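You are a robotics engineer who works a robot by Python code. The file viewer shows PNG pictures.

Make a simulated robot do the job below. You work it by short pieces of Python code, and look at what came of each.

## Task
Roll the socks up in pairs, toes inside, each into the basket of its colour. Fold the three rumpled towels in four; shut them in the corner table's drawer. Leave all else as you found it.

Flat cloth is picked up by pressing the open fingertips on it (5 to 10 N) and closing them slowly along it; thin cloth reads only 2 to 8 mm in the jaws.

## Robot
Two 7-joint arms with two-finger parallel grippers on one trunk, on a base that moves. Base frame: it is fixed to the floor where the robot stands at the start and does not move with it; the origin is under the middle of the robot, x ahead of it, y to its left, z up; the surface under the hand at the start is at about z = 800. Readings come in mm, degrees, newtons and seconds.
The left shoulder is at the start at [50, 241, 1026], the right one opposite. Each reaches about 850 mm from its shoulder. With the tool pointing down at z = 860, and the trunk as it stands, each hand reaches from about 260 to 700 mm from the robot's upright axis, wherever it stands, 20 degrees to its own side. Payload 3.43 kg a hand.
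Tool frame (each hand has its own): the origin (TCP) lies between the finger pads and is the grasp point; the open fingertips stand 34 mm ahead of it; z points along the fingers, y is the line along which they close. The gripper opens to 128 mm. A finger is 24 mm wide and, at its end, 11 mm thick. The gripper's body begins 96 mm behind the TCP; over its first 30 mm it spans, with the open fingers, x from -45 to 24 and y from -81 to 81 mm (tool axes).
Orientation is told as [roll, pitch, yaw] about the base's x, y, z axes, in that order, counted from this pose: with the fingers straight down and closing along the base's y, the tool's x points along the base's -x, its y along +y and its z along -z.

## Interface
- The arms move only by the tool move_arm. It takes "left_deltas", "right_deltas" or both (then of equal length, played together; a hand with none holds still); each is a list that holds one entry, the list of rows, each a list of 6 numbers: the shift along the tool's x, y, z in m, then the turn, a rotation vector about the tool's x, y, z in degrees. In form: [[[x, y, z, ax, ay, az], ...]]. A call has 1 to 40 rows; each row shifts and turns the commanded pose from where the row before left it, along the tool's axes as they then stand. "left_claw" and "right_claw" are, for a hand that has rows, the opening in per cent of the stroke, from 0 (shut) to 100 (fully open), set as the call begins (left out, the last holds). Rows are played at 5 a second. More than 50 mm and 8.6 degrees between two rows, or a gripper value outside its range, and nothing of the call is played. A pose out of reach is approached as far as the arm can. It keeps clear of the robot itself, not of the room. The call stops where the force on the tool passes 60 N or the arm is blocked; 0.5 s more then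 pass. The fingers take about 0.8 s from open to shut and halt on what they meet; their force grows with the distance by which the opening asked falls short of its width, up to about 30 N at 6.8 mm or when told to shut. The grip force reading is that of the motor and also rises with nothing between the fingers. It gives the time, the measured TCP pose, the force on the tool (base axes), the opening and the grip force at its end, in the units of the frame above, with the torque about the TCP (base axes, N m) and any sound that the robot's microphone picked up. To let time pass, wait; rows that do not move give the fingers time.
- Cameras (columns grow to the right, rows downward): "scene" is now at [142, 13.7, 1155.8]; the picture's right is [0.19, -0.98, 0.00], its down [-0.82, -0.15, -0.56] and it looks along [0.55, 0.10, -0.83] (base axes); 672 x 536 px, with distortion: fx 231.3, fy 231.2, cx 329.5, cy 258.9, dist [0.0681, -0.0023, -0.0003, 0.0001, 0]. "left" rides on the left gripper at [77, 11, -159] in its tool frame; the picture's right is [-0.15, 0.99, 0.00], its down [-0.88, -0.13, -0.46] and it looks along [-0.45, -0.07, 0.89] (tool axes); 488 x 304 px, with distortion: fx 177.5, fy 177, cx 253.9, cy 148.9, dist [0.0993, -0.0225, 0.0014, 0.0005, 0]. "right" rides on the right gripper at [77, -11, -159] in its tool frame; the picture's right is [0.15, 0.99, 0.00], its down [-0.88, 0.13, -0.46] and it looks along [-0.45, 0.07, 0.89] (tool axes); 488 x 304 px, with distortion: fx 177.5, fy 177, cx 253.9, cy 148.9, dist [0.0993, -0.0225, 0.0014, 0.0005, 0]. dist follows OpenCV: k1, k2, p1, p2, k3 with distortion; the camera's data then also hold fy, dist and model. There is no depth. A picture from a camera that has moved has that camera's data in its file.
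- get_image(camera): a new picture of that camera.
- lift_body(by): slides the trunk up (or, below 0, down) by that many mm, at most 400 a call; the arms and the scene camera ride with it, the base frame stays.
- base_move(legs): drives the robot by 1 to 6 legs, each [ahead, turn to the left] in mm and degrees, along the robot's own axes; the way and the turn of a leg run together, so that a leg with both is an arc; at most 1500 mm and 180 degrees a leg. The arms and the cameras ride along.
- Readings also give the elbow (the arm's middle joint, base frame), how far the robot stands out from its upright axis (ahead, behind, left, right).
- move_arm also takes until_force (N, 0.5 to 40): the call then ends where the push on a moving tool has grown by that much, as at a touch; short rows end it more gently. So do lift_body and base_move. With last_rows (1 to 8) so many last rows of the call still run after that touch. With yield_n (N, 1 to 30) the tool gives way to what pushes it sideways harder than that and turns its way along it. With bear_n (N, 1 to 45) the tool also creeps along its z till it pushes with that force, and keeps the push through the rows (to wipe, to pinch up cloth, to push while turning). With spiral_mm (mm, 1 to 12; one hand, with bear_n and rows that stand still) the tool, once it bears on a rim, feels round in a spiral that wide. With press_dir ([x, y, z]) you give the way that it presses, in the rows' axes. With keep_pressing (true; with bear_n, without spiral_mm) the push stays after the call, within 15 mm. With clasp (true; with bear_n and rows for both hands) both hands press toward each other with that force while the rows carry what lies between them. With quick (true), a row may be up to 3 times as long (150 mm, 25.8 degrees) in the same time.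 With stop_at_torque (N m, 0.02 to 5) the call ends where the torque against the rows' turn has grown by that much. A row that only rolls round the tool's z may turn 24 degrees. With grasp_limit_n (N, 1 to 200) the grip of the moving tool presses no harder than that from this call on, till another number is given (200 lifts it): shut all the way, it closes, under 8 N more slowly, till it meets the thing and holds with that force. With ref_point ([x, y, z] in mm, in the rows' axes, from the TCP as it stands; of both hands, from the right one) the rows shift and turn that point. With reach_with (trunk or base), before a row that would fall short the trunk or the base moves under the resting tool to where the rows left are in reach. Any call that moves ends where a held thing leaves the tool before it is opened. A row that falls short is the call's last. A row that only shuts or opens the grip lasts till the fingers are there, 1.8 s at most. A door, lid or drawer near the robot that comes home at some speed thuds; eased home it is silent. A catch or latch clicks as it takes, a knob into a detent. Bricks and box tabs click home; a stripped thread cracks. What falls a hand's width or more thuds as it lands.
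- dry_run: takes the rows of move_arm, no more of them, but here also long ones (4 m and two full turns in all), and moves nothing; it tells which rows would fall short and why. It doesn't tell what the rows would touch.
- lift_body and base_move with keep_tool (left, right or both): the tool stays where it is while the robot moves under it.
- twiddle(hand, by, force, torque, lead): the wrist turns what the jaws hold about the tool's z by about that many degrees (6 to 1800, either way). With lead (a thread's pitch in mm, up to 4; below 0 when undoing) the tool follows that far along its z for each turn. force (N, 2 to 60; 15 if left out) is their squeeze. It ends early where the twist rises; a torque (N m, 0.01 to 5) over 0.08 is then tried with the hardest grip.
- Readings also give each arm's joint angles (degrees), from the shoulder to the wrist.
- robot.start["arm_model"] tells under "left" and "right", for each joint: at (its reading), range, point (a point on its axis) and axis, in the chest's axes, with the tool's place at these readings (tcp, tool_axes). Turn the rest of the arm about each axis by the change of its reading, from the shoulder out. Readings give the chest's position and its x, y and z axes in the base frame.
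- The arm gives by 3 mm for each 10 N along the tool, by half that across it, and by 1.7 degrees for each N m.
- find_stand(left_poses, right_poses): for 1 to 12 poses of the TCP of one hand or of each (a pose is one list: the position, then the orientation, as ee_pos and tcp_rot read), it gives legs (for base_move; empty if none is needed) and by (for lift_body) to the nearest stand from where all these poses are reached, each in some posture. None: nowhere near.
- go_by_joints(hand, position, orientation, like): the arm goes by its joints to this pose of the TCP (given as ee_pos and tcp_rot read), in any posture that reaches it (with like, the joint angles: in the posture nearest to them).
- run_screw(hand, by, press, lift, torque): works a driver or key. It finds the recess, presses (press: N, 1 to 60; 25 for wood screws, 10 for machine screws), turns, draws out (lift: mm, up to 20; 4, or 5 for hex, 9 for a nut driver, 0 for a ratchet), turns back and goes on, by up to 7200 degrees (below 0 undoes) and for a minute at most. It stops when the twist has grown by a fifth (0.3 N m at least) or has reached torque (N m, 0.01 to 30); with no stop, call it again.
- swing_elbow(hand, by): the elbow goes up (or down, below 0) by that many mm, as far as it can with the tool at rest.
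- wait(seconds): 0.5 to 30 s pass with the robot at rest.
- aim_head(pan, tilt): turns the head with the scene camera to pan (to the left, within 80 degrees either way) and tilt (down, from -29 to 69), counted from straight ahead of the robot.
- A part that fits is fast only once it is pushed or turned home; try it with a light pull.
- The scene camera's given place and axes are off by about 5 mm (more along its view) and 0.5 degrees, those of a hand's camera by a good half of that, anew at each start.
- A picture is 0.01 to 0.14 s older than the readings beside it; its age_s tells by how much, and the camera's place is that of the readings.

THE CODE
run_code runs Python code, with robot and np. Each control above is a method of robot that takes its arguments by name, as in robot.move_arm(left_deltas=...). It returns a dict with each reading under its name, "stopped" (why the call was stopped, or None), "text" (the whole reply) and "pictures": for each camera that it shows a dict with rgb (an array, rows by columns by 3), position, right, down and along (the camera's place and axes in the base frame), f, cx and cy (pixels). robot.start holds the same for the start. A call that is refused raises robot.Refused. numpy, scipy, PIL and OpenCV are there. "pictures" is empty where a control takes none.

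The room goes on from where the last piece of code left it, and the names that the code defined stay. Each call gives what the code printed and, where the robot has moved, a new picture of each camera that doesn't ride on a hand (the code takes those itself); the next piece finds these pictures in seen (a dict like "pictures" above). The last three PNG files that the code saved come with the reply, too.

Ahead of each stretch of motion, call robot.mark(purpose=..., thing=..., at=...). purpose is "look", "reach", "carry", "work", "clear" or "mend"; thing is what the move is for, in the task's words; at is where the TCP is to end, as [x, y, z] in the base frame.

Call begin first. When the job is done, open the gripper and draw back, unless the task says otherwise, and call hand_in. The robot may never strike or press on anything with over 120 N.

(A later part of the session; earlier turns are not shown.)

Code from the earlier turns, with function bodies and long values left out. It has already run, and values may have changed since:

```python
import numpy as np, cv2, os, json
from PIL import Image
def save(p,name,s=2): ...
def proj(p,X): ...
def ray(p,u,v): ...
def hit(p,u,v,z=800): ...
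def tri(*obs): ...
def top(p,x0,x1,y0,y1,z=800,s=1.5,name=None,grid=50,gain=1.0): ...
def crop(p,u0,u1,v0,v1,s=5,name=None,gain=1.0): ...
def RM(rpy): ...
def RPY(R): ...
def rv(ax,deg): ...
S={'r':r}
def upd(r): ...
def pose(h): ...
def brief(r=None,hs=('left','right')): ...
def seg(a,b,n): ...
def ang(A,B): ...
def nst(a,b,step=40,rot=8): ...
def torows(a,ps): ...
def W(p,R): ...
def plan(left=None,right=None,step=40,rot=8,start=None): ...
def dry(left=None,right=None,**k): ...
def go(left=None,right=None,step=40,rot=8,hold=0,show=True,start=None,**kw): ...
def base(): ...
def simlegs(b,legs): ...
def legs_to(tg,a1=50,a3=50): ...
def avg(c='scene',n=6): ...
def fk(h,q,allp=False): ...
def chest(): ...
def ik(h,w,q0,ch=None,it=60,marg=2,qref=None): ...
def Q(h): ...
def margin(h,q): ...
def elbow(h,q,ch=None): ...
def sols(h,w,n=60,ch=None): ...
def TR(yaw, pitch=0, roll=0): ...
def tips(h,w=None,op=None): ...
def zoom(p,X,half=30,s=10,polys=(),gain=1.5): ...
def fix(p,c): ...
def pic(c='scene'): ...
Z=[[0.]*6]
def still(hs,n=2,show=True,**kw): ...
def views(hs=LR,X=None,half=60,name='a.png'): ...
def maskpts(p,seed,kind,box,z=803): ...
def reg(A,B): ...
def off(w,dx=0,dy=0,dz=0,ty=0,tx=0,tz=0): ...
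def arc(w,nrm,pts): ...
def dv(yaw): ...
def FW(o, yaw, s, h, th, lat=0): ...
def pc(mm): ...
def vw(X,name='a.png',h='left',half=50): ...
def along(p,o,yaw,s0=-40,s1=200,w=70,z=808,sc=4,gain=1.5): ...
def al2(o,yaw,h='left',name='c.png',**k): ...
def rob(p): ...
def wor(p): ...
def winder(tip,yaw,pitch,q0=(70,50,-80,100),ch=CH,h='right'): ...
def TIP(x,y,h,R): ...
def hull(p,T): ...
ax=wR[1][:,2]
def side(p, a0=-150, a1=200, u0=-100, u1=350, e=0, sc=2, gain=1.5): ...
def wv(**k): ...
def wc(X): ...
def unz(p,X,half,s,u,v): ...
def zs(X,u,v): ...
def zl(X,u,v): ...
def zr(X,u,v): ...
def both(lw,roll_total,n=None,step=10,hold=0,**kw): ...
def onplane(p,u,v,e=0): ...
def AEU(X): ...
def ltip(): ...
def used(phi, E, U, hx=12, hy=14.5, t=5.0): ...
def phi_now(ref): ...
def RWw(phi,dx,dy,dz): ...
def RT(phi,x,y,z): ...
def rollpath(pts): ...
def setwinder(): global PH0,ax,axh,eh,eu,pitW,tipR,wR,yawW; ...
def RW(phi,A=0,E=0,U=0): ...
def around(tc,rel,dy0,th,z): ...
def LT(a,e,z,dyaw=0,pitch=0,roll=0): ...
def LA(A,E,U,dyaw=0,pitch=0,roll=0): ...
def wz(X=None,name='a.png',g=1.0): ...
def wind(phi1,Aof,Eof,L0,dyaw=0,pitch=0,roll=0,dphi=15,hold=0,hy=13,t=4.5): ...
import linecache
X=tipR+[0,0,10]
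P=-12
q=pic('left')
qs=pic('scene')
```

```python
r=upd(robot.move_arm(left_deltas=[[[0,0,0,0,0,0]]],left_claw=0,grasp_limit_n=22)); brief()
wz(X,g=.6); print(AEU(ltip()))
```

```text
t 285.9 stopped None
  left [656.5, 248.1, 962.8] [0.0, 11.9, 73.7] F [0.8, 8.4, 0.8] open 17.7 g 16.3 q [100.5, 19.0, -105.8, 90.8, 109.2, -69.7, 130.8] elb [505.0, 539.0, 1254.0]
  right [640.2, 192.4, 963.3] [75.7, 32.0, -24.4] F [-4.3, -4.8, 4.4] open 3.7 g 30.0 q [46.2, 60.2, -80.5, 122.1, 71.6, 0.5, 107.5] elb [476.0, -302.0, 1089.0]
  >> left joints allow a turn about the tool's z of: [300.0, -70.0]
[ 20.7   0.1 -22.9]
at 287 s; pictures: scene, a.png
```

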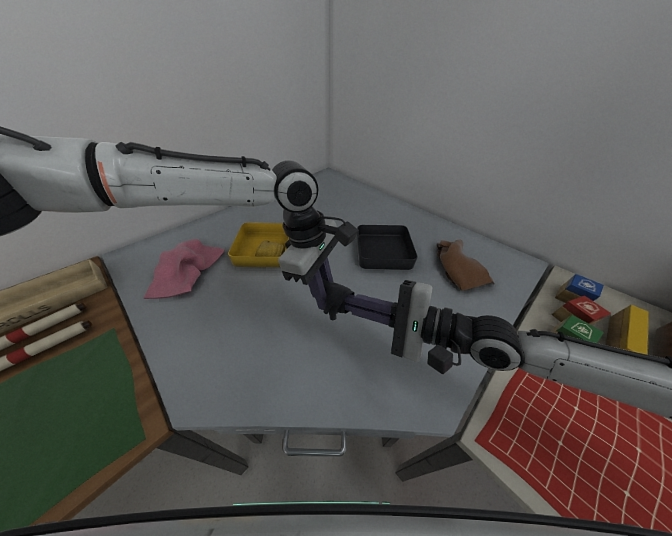

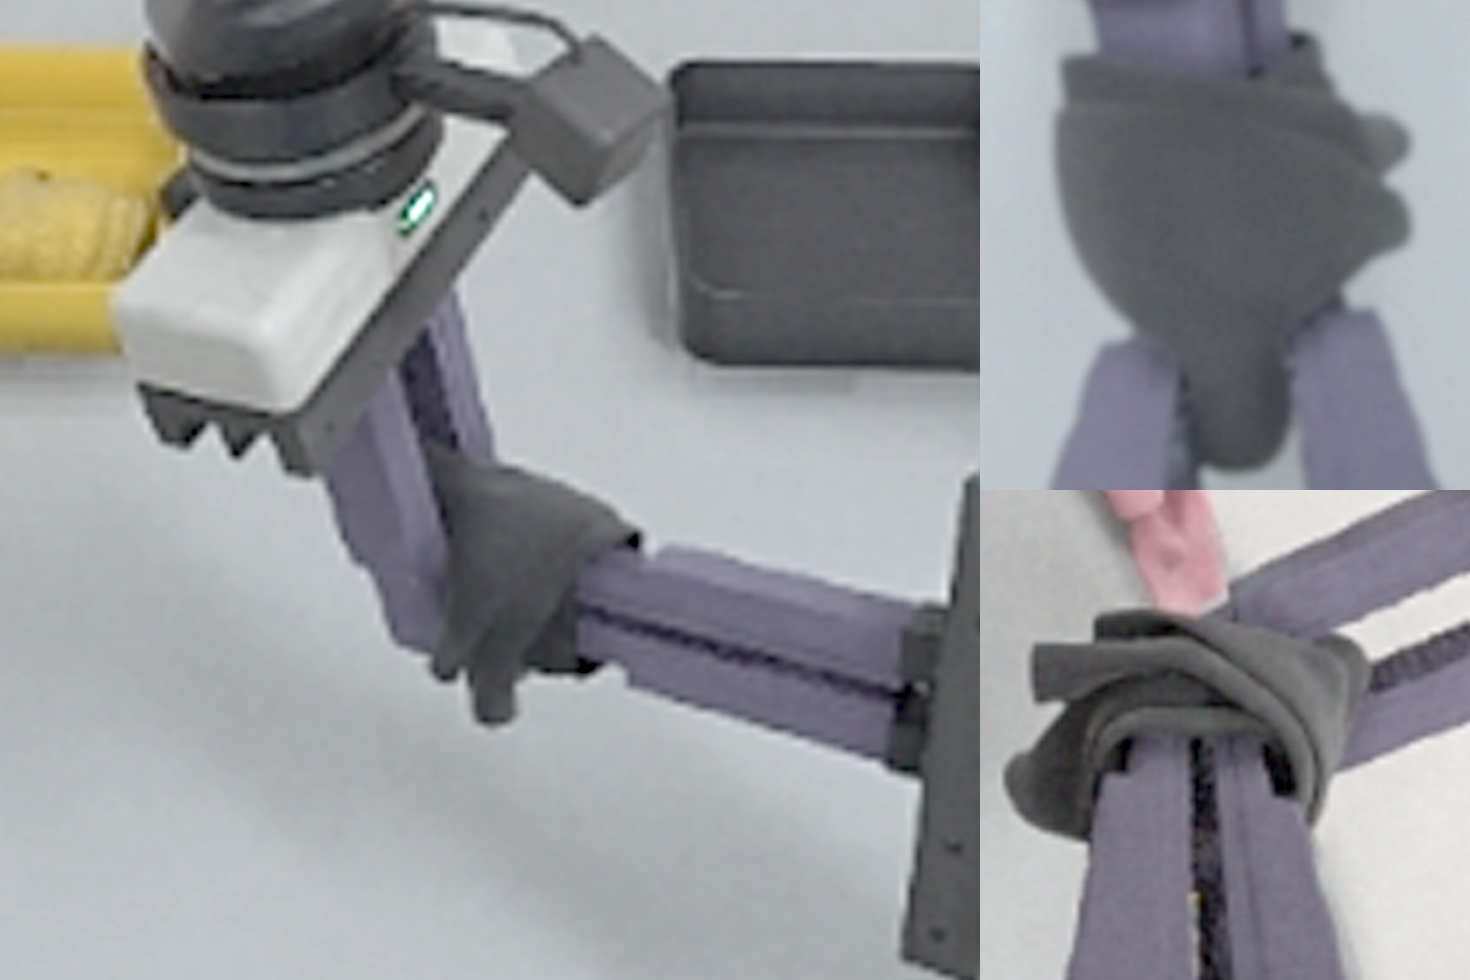

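```python
robot.mark(purpose='clear',thing='black sock roll (right fingers out)',at=(pose('right')[0]-70*ax).round().tolist())
still(['right'],2,right_claw=pc(8),grasp_limit_n=200,show=False)
rows=[[0,0,-.002,0,0,-5]]*3+[[0,0,-.003,0,0,-2]]*2+Z
r=upd(robot.move_arm(right_deltas=[rows],left_deltas=[Z*len(rows)],left_claw=0)); brief()
wz(X,g=.6)
```

```text
t 289.2 stopped None
  left [655.3, 244.1, 964.5] [-0.4, 12.2, 73.4] F [-0.3, -0.8, 1.3] open 13.9 g 17.7 q [100.6, 18.9, -105.5, 91.2, 109.1, -69.4, 131.2] elb [505.0, 538.0, 1255.0]
  right [636.9, 184.6, 965.5] [77.5, 13.8, -19.5] F [-5.2, 4.5, 1.6] open 6.8 g 0.0 q [49.3, 62.2, -84.1, 123.1, 62.8, 2.4, 98.5] elb [475.0, -308.0, 1101.0]
  >> left joints allow a turn about the tool's z of: [300.0, -70.0] | right joints allow a turn about the tool's z of: [100.0, -360.0]
at 289 s; pictures: scene, a.png
```

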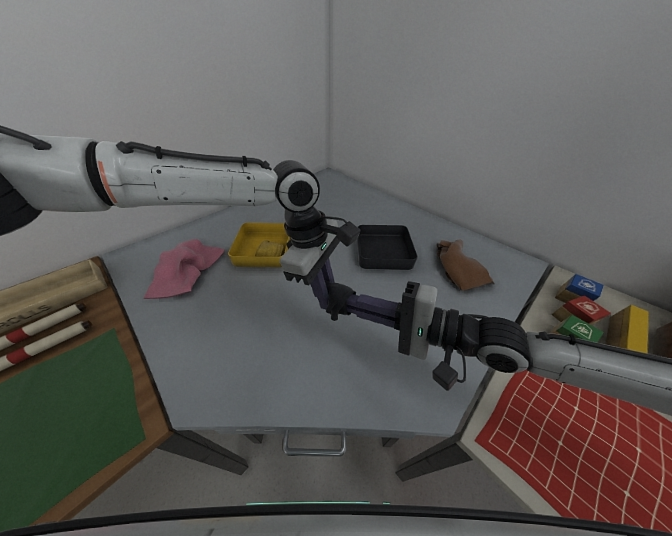

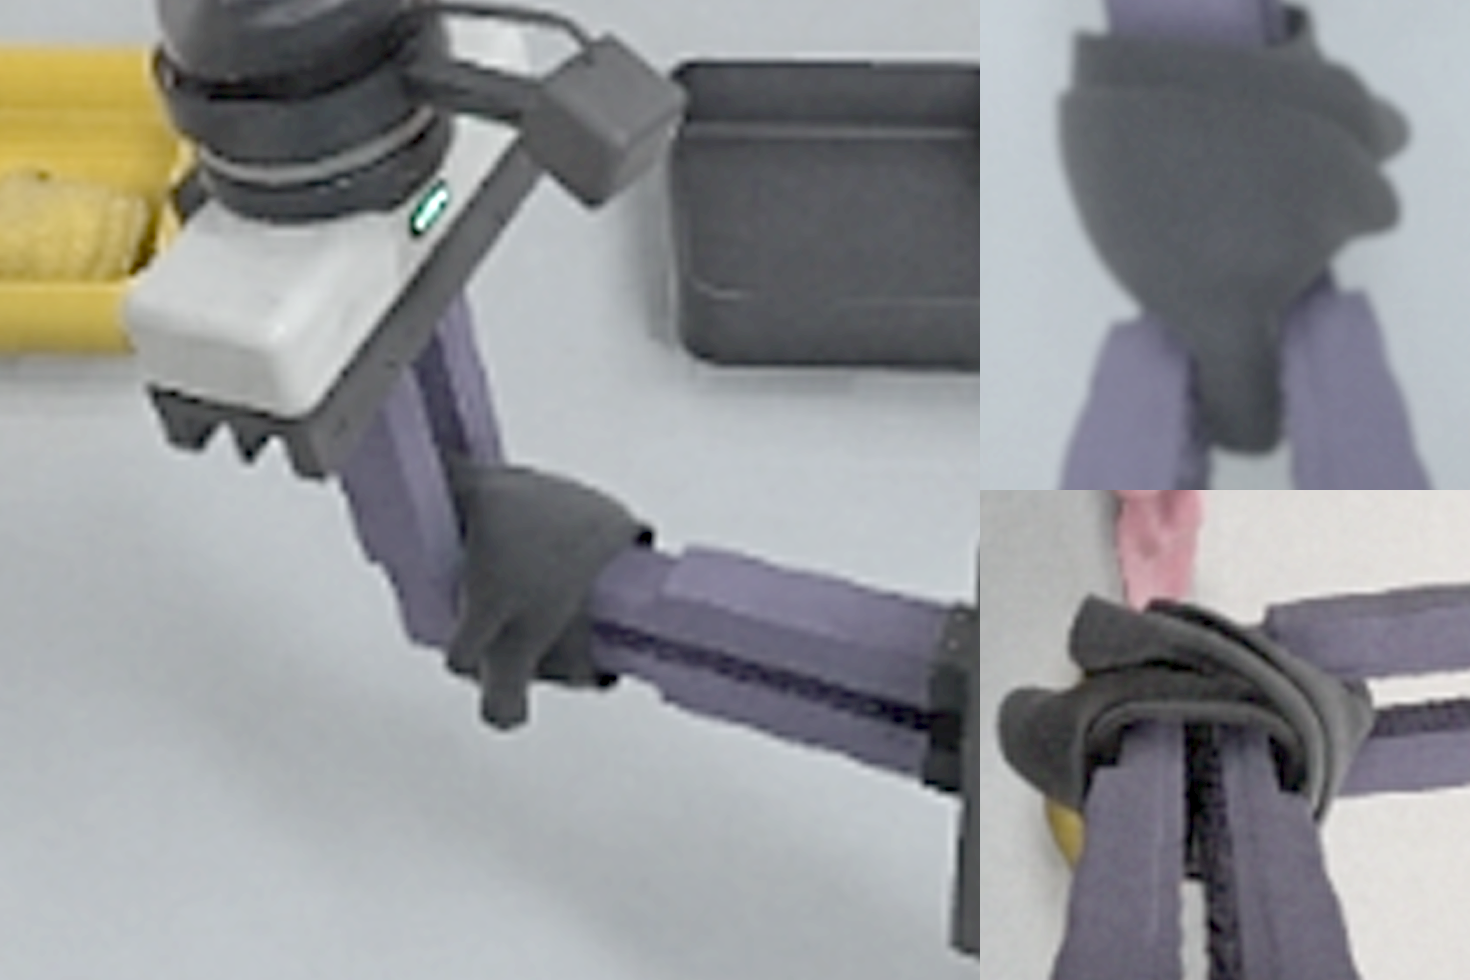

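```python
rows=[[0,0,-.004,0,0,-2]]*5+[[0,0,-.006,0,0,0]]*2+[[0,0,-.012,0,0,0]]*2
r=upd(robot.move_arm(right_deltas=[rows],left_deltas=[Z*len(rows)],left_claw=0,right_claw=pc(8))); brief()
wz(X,g=.6)
```

```text
t 291.4 stopped None
  left [655.2, 244.8, 964.4] [-0.3, 12.2, 73.4] F [-0.2, 0.4, 0.0] open 13.6 g 15.9 q [100.6, 18.9, -105.6, 91.2, 109.1, -69.4, 131.1] elb [505.0, 538.0, 1255.0]
  right [621.5, 131.1, 976.9] [77.8, 3.9, -17.4] F [-4.5, 4.1, 1.7] open 7.8 g 0.1 q [65.7, 73.6, -103.7, 127.5, 47.8, 12.0, 105.5] elb [451.0, -340.0, 1157.0]
  >> left joints allow a turn about the tool's z of: [300.0, -70.0] | right joints allow a turn about the tool's z of: [90.0, -360.0]
at 291 s; pictures: scene, a.png
```

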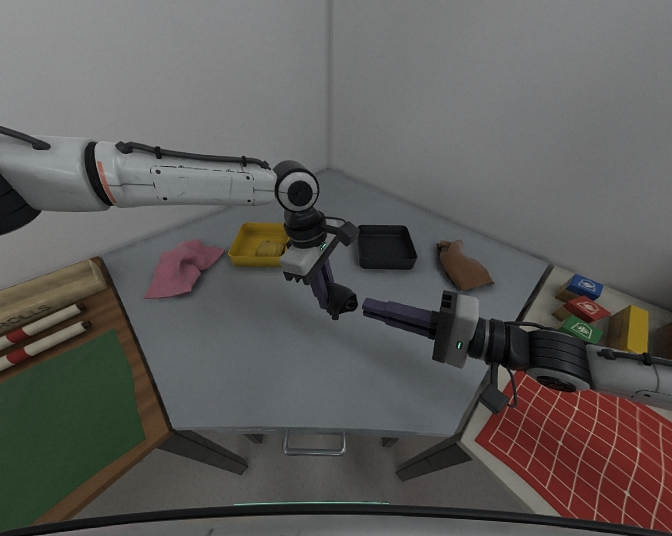

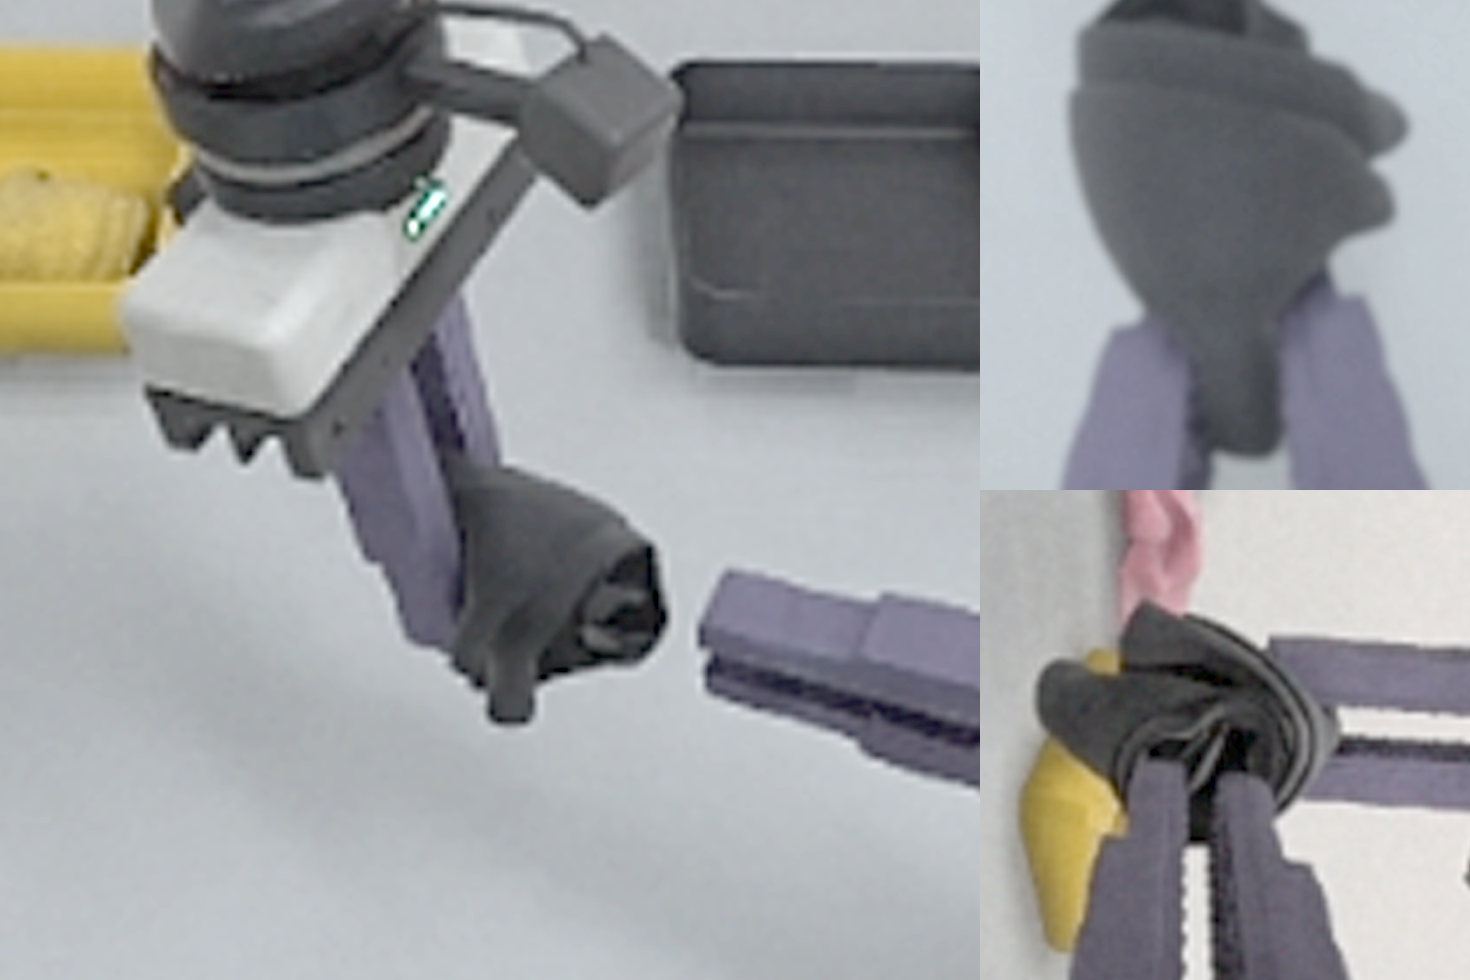

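```python
RB=TR(-110,0,42)
robot.mark(purpose='carry',thing='black sock roll into the black basket',at=TIP(996,82,25,RB)[0].round().tolist())
r=upd(robot.base_move(legs=[[0,-30]])); brief(); print(base(),chest()[0])
print([l for l in r['text'].split('\n') if l.startswith(('stands','robot x'))])
lw=[TIP(730,110,190,TR(-20,-4,6)),TIP(900,110,140,TR(-90,0,28)),TIP(985,87,65,RB),TIP(996,82,26,RB)]
dry(left=lw)
p=avg('scene',4); top(p,800,1150,-60,620,z=846,s=1.8,name='a.png',gain=1.7)
```

```text
t 293.5 stopped None
  left [638.9, 15.8, 963.8] [-0.3, 12.1, 43.4] F [-0.4, 0.9, 0.6] open 13.6 g 15.6 q [100.4, 18.8, -105.5, 91.0, 109.1, -69.6, 130.9] elb [655.0, 345.0, 1254.0]
  right [552.8, -65.9, 977.0] [77.9, 3.9, -47.2] F [-1.7, 5.4, 1.8] open 7.8 g 0.1 q [66.1, 73.6, -104.0, 127.4, 47.4, 12.1, 105.9] elb [170.0, -389.0, 1157.0]
[217.4 162.6 -20.3] [ 218.6  161.3 1204.9]
['robot x, y, heading: [217.4, 162.6, -20.3]', 'stands out: [530.0, 280.0, 390.0, 600.0]']
every row is in reach
at 294 s; pictures: scene, a.png
```

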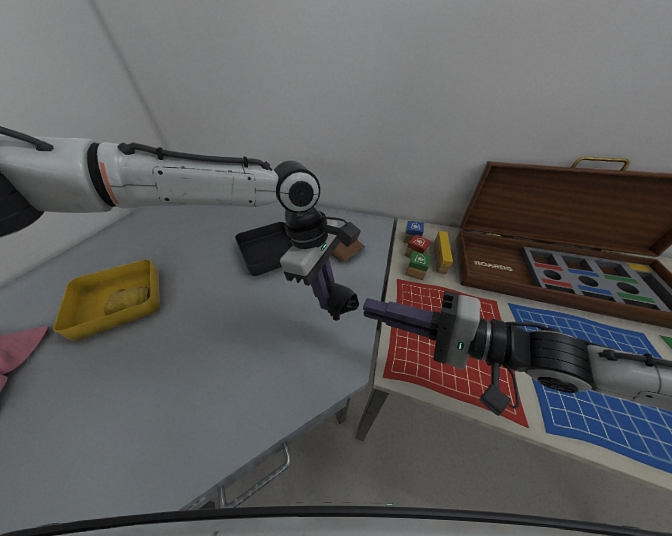

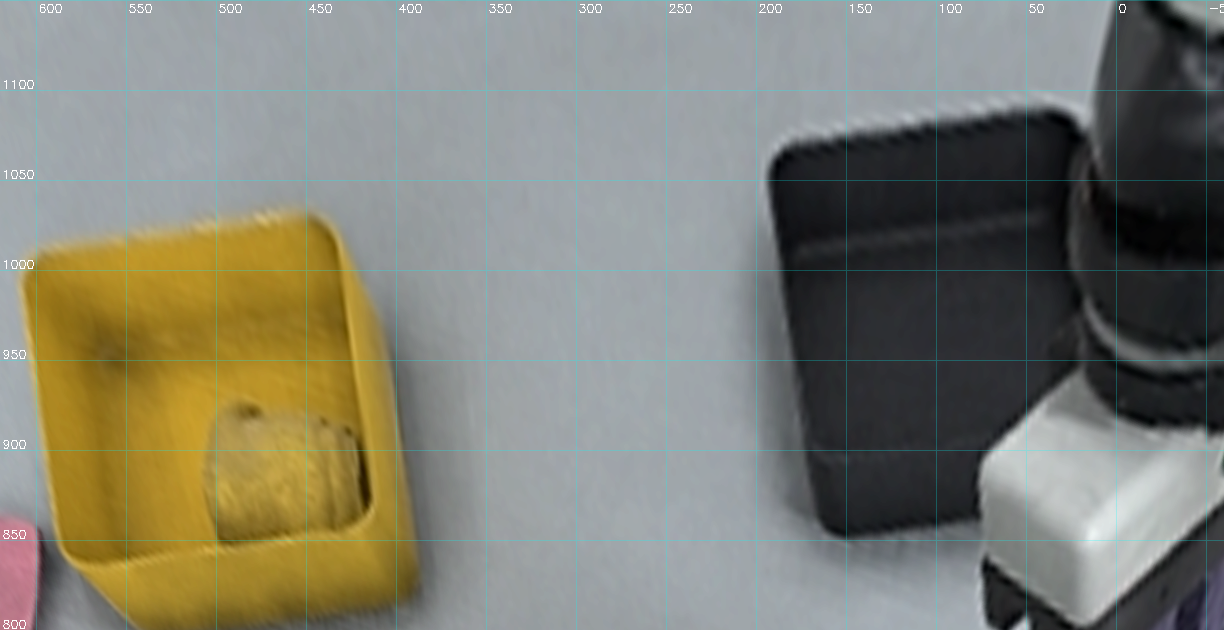

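```python
lw=[TIP(735,100,190,TR(-15,-4,6)),TIP(900,105,140,TR(-90,0,28)),TIP(988,83,65,RB),TIP(1000,79,30,RB)]
go(left=lw,step=[35,40,25,12],rot=8.5)
for cc in('scene','left'): S[cc]=avg(cc,3)
X=np.array([990,95,820.])
im=np.hstack([zoom(S['scene'],X,40,10,gain=1.7),zoom(S['left'],X,80,5,gain=1.4)]); Image.fromarray((255*(im/255.)**.6).astype(np.uint8)).save('a.png')
```

```text
t 299.6 stopped None
  left [978.1, 86.9, 855.3] [41.9, -0.1, -110.0] F [-3.2, -1.3, 1.4] open 12.1 g 16.1 q [83.9, 19.3, -116.8, 54.8, 60.6, -34.0, -26.5] elb [656.0, 348.0, 1162.0]
  >> left joints allow a turn about the tool's z of: [150.0, -270.0]
at 300 s; pictures: scene, a.png
```

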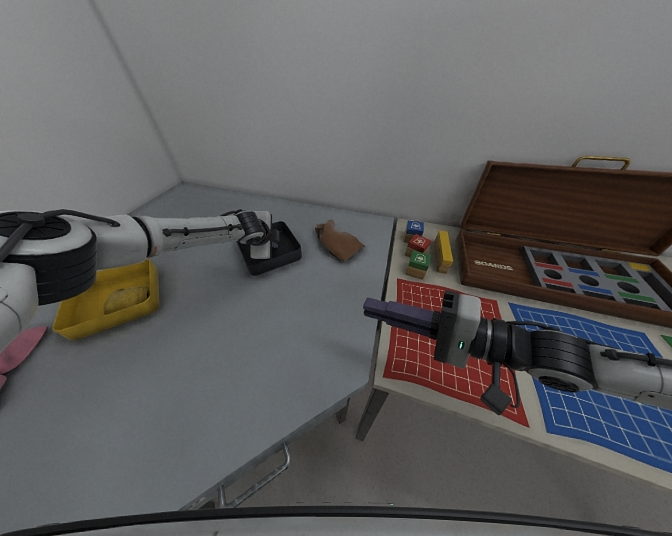

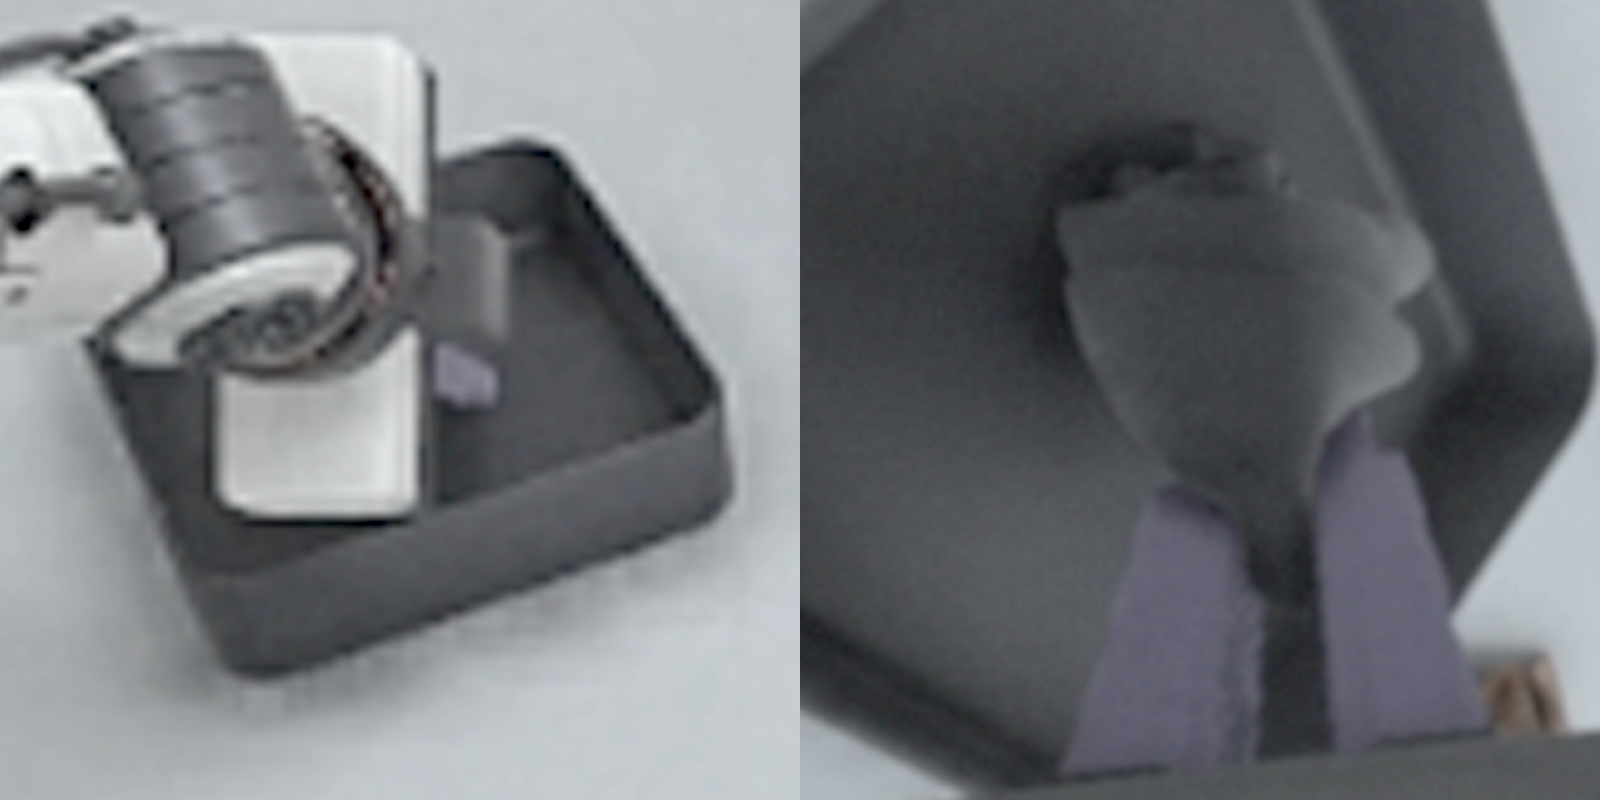

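```python
RB2=TR(-110,0,54)
w=TIP(1003,80,24.5,RB2); dry(left=[w])
go(left=[w],step=6,rot=4)
robot.mark(purpose='clear',thing='black sock roll',at=off(w,tx=-32)[0].round().tolist())
still(['left'],3,left_claw=pc(26),grasp_limit_n=200)
def v2(X,name='a.png',g=.6,h='left',hs=40,hh=80):
    for cc in('scene',h): S[cc]=avg(cc,3)
    S['p']=S['scene']; X=np.array(X,float)
    im=np.hstack([zoom(S['scene'],X,hs,400//hs,gain=1.7),zoom(S[h],X,hh,400//hh,gain=1.4)]); Image.fromarray((255*(im/255.)**g).astype(np.uint8)).save(name)
v2(X)
```

```text
every row is in reach
t 301.1 stopped None
  left [977.3, 89.4, 845.1] [54.0, 0.2, -109.9] F [-3.1, -0.9, 0.9] open 12.1 g 16.4 q [78.3, 22.5, -115.1, 61.3, 24.0, -33.7, 3.4] elb [652.0, 367.0, 1138.0]
  >> left joints allow a turn about the tool's z of: [200.0, -270.0]
t 306.7 stopped None
  left [977.4, 89.2, 845.1] [54.0, 0.2, -109.9] F [-2.5, -1.0, 1.6] open 26.4 g 0.6 q [78.2, 22.5, -115.1, 61.2, 24.0, -33.7, 3.4] elb [652.0, 367.0, 1137.0]
  >> left joints allow a turn about the tool's z of: [200.0, -270.0]
at 307 s; pictures: scene, a.png
```

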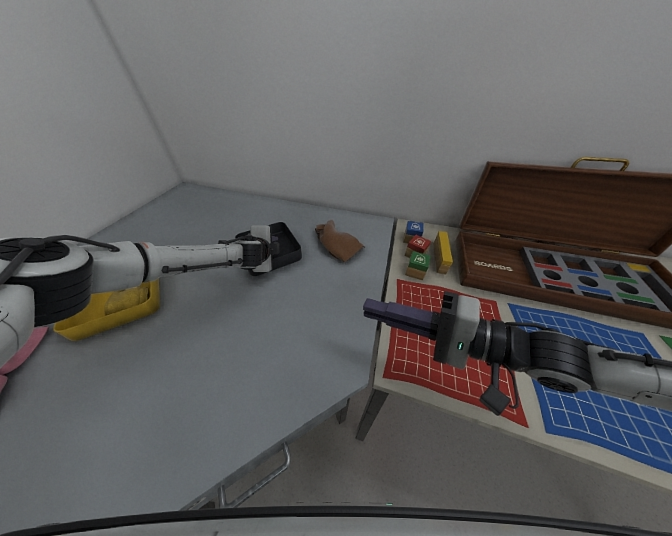

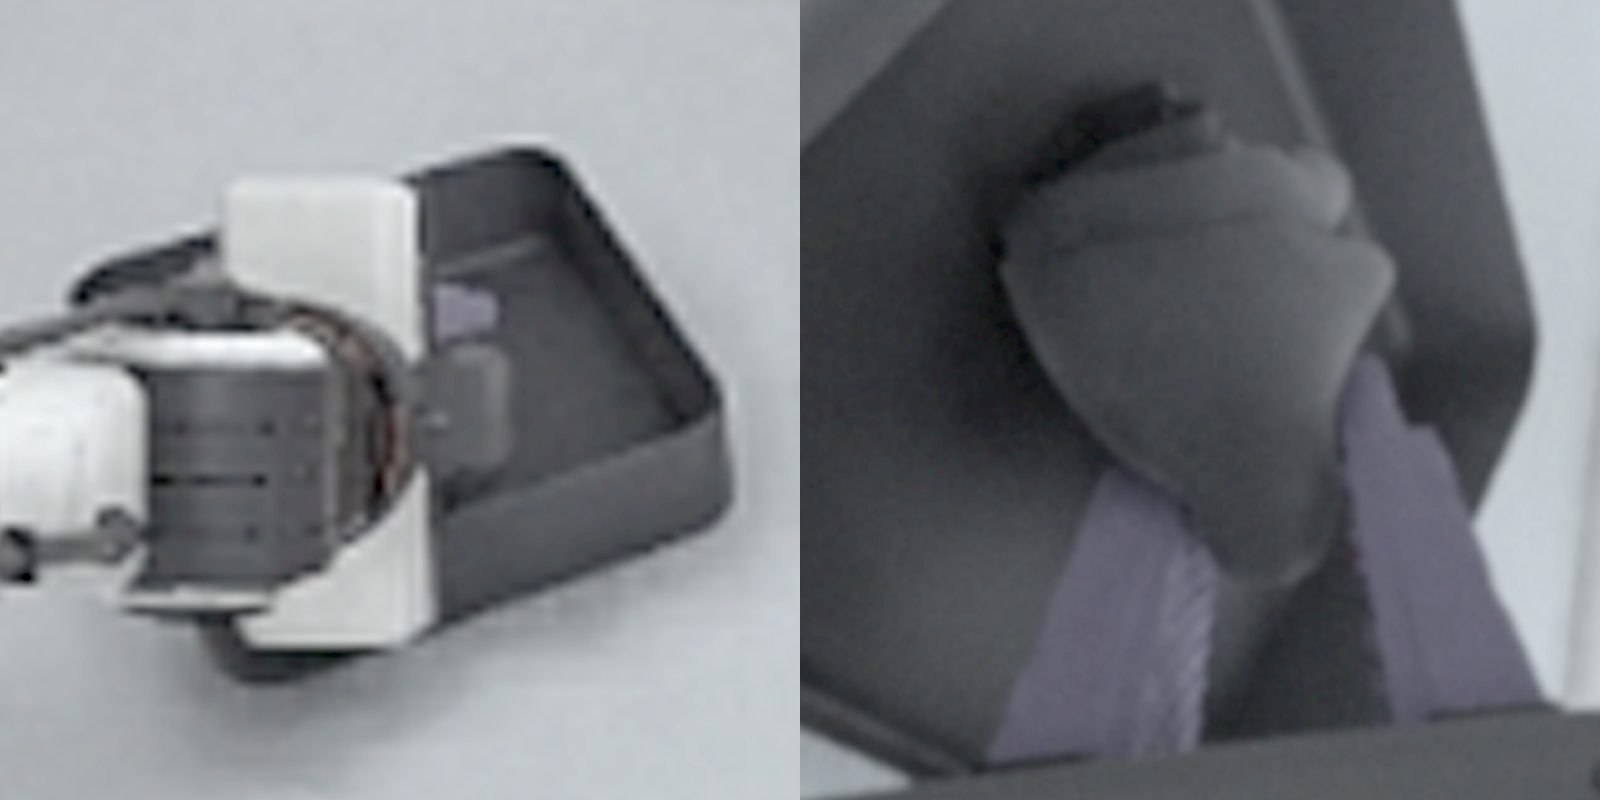

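```python
w=pose('left')
go(left=[off(w,ty=6,tx=-2),off(w,ty=9,tx=-10),off(w,ty=9,tx=-28,tz=-2),off(w,ty=9,tx=-31,tz=-25)],step=[3,4,5,10],left_claw=pc(42),hold=1)
v2(X)
```

```text
t 310.0 stopped None
  left [952.8, 65.4, 867.9] [54.0, 0.1, -109.9] F [-3.5, -1.8, 1.6] open 42.2 g 0.1 q [81.5, 22.3, -115.2, 68.8, 25.2, -40.5, 4.5] elb [655.1, 365.0, 1152.0]
  >> left joints allow a turn about the tool's z of: [200.0, -260.0]
at 310 s; pictures: scene, a.png
```

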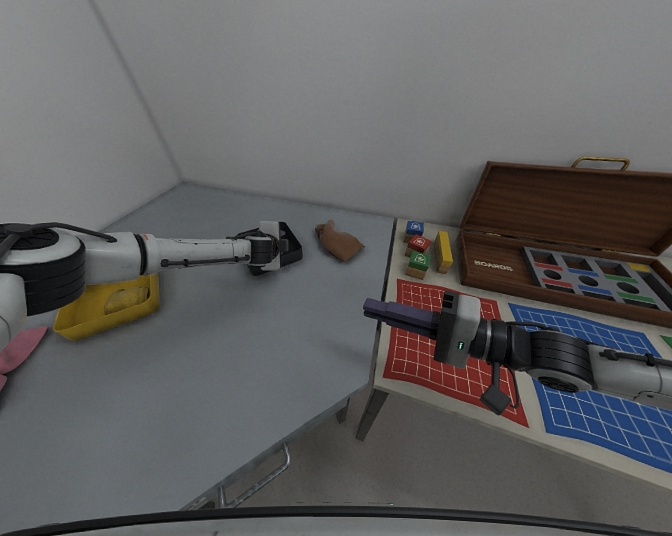

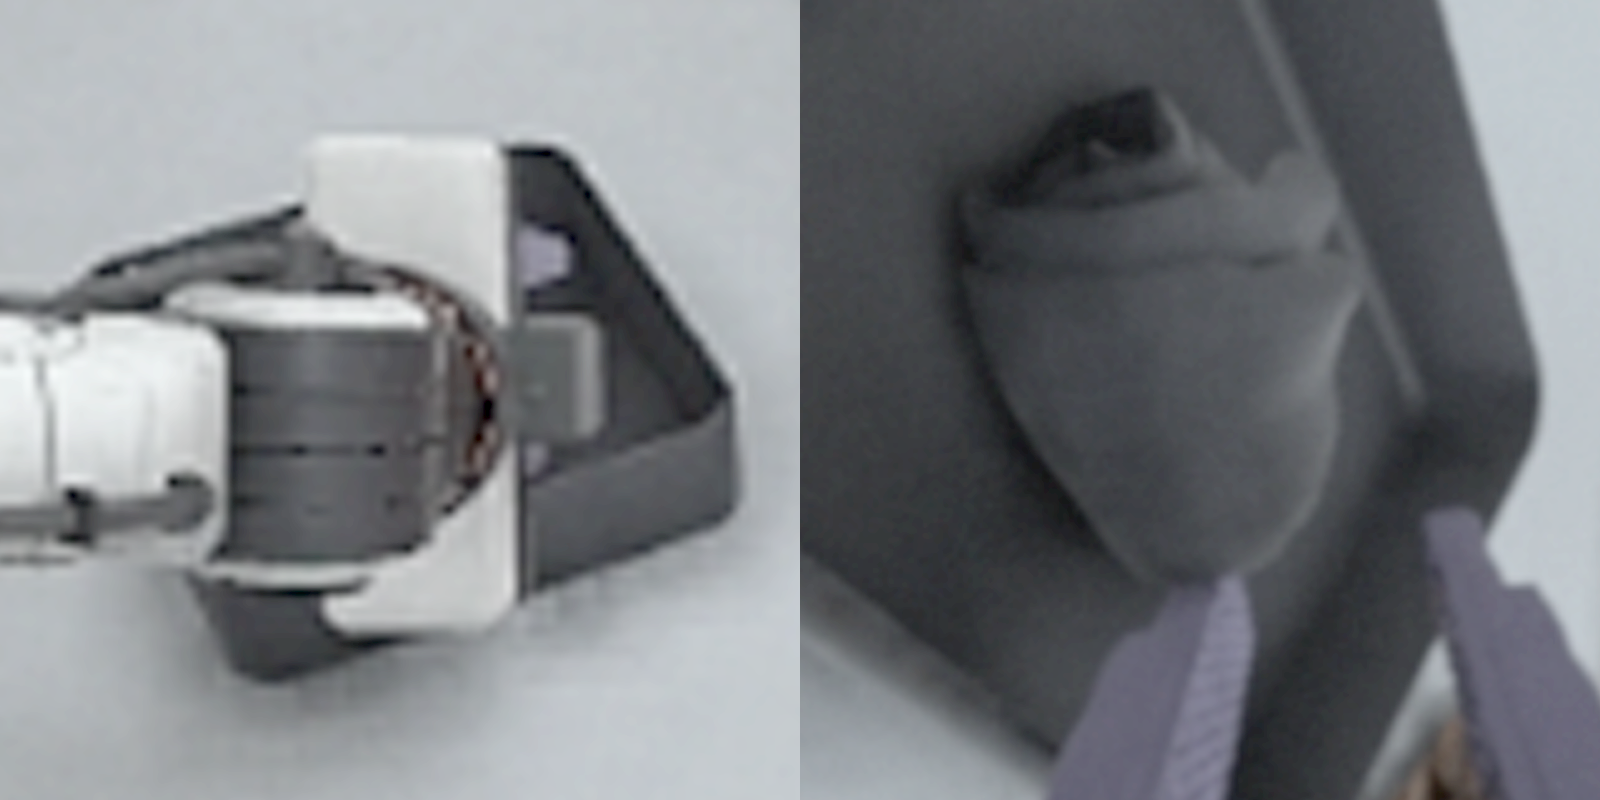

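```python
w=pose('left')
go(left=[off(w,tz=-18,tx=-3),off(w,tz=-45,tx=-3,dz=12),TIP(925,110,115,TR(-100,0,38))],step=[6,14,25])
v2(X,hh=50)
```

```text
t 312.4 stopped None
  left [904.1, 114.8, 941.6] [38.2, -0.3, -100.2] F [-1.3, -1.6, 1.1] open 42.2 g 0.0 q [95.9, 30.2, -113.2, 84.8, 57.0, -57.6, -9.1] elb [657.0, 406.0, 1225.0]
  >> left joints allow a turn about the tool's z of: [170.0, -250.0]
at 312 s; pictures: scene, a.png
```

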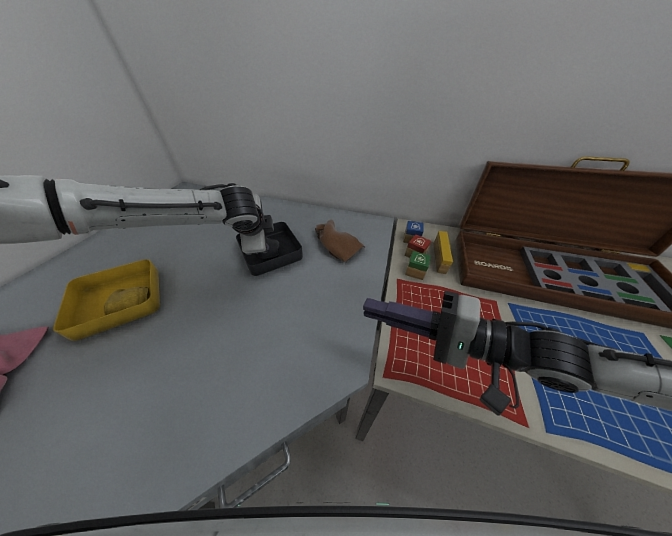

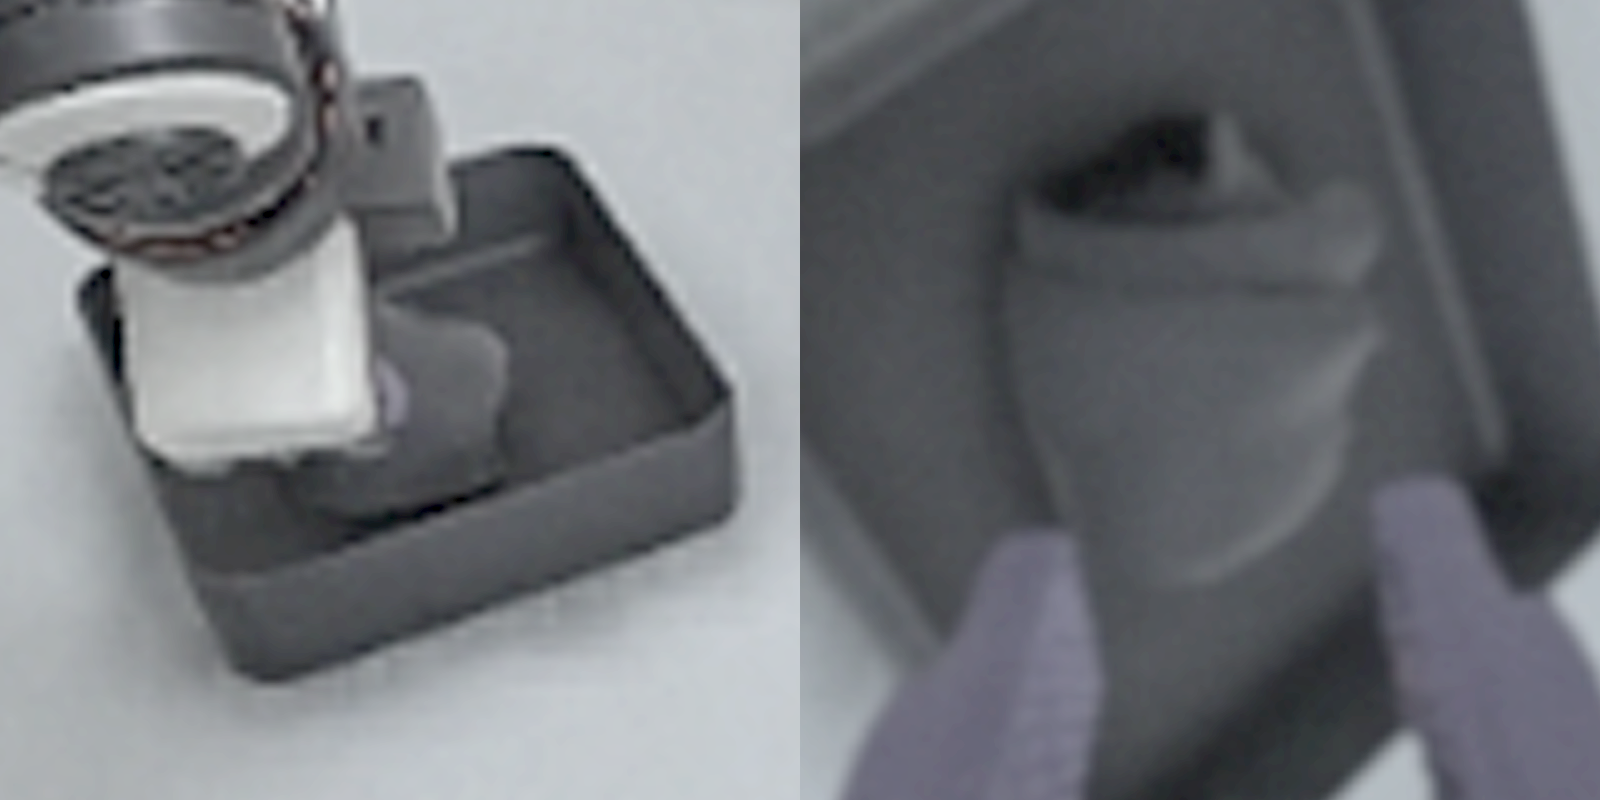

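```python
p=avg('scene',8); S['p']=p
im=zoom(p,[900,480,820],50,12,gain=1.8); Image.fromarray(im).save('a.png')
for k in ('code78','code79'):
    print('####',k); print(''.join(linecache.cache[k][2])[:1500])
```

```text
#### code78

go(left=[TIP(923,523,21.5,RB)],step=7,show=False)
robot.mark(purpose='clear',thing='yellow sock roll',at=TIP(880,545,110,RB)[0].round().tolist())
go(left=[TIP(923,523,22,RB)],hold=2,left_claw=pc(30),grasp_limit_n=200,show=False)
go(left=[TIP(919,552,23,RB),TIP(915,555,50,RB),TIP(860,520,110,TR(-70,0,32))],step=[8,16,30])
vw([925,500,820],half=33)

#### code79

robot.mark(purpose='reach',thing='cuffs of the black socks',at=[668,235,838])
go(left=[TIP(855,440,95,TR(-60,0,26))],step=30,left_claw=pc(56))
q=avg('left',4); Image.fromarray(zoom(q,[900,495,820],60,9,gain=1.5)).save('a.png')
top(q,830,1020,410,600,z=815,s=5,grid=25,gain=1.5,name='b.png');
at 312 s; pictures: a.png
```

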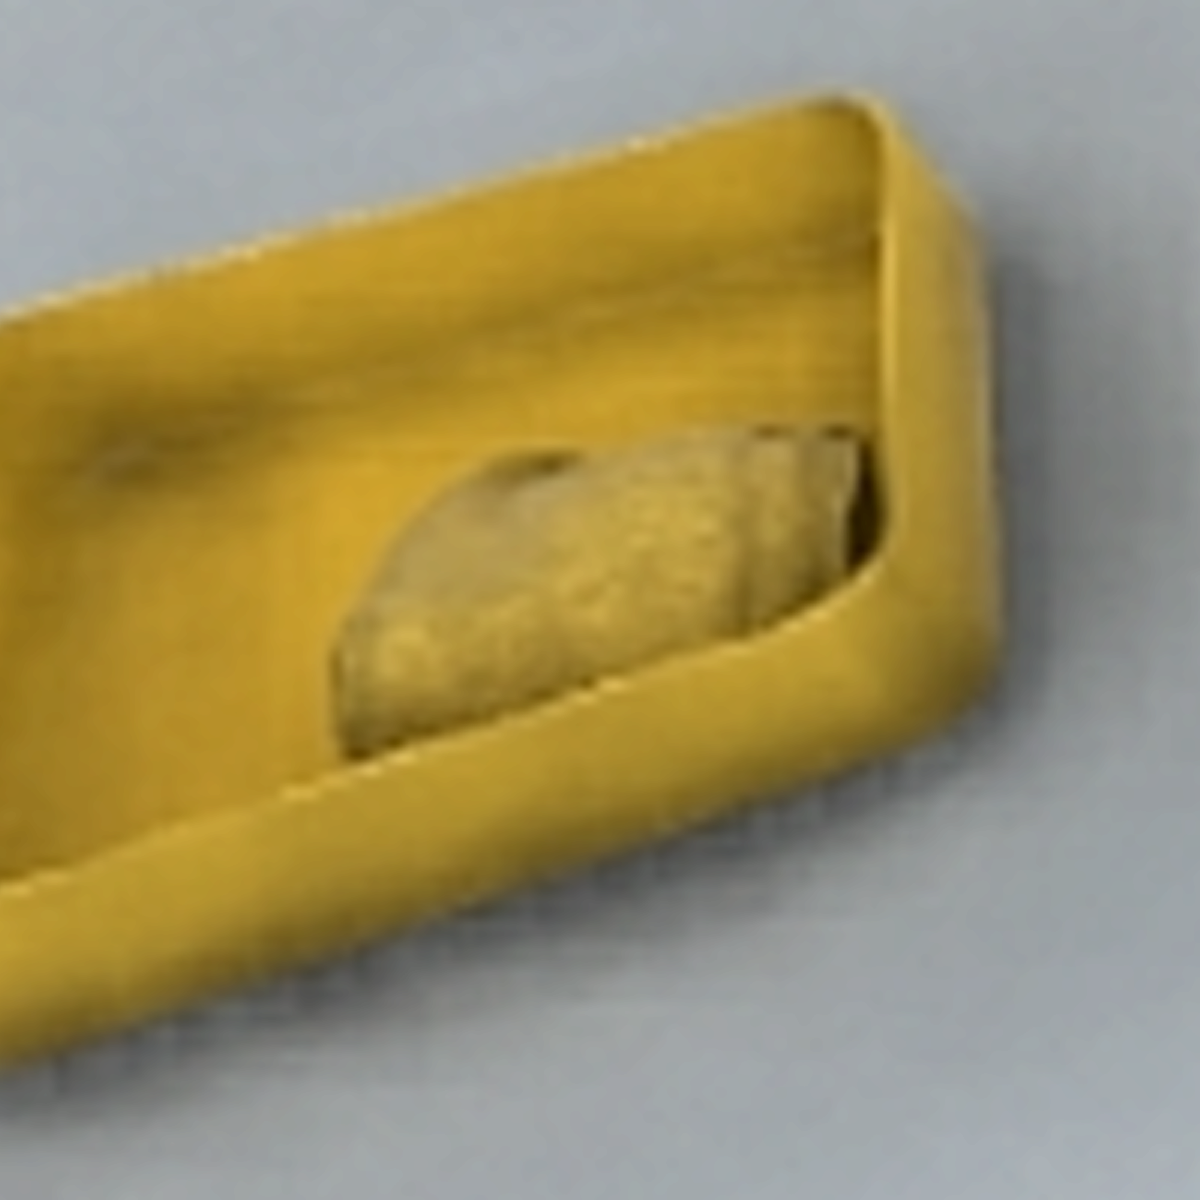

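```python
lw=[TIP(900,330,135,TR(-90,0,24)),TIP(905,515,100,TR(-82,0,14))]
dry(left=lw)
robot.mark(purpose='mend',thing='yellow sock roll: close its loose cuffs',at=lw[-1][0].round().tolist())
go(left=lw,step=[42,32],left_claw=pc(80))
q=avg('left',5); S['left']=q; Image.fromarray(zoom(q,[900,495,820],60,9,gain=1.5)).save('a.png')
top(q,830,1020,410,600,z=815,s=5,grid=25,gain=1.5,name='b.png');
```

```text
every row is in reach
t 315.2 stopped None
  left [895.7, 513.5, 935.7] [13.9, 0.2, -82.2] F [-2.4, -0.1, -0.5] open 80.3 g 0.1 q [102.5, 70.6, -115.3, 74.2, 90.1, -66.5, -57.7] elb [560.0, 598.0, 1223.0]
  >> left joints allow a turn about the tool's z of: [110.0, -230.0]
at 315 s; pictures: scene, a.png, b.png
```

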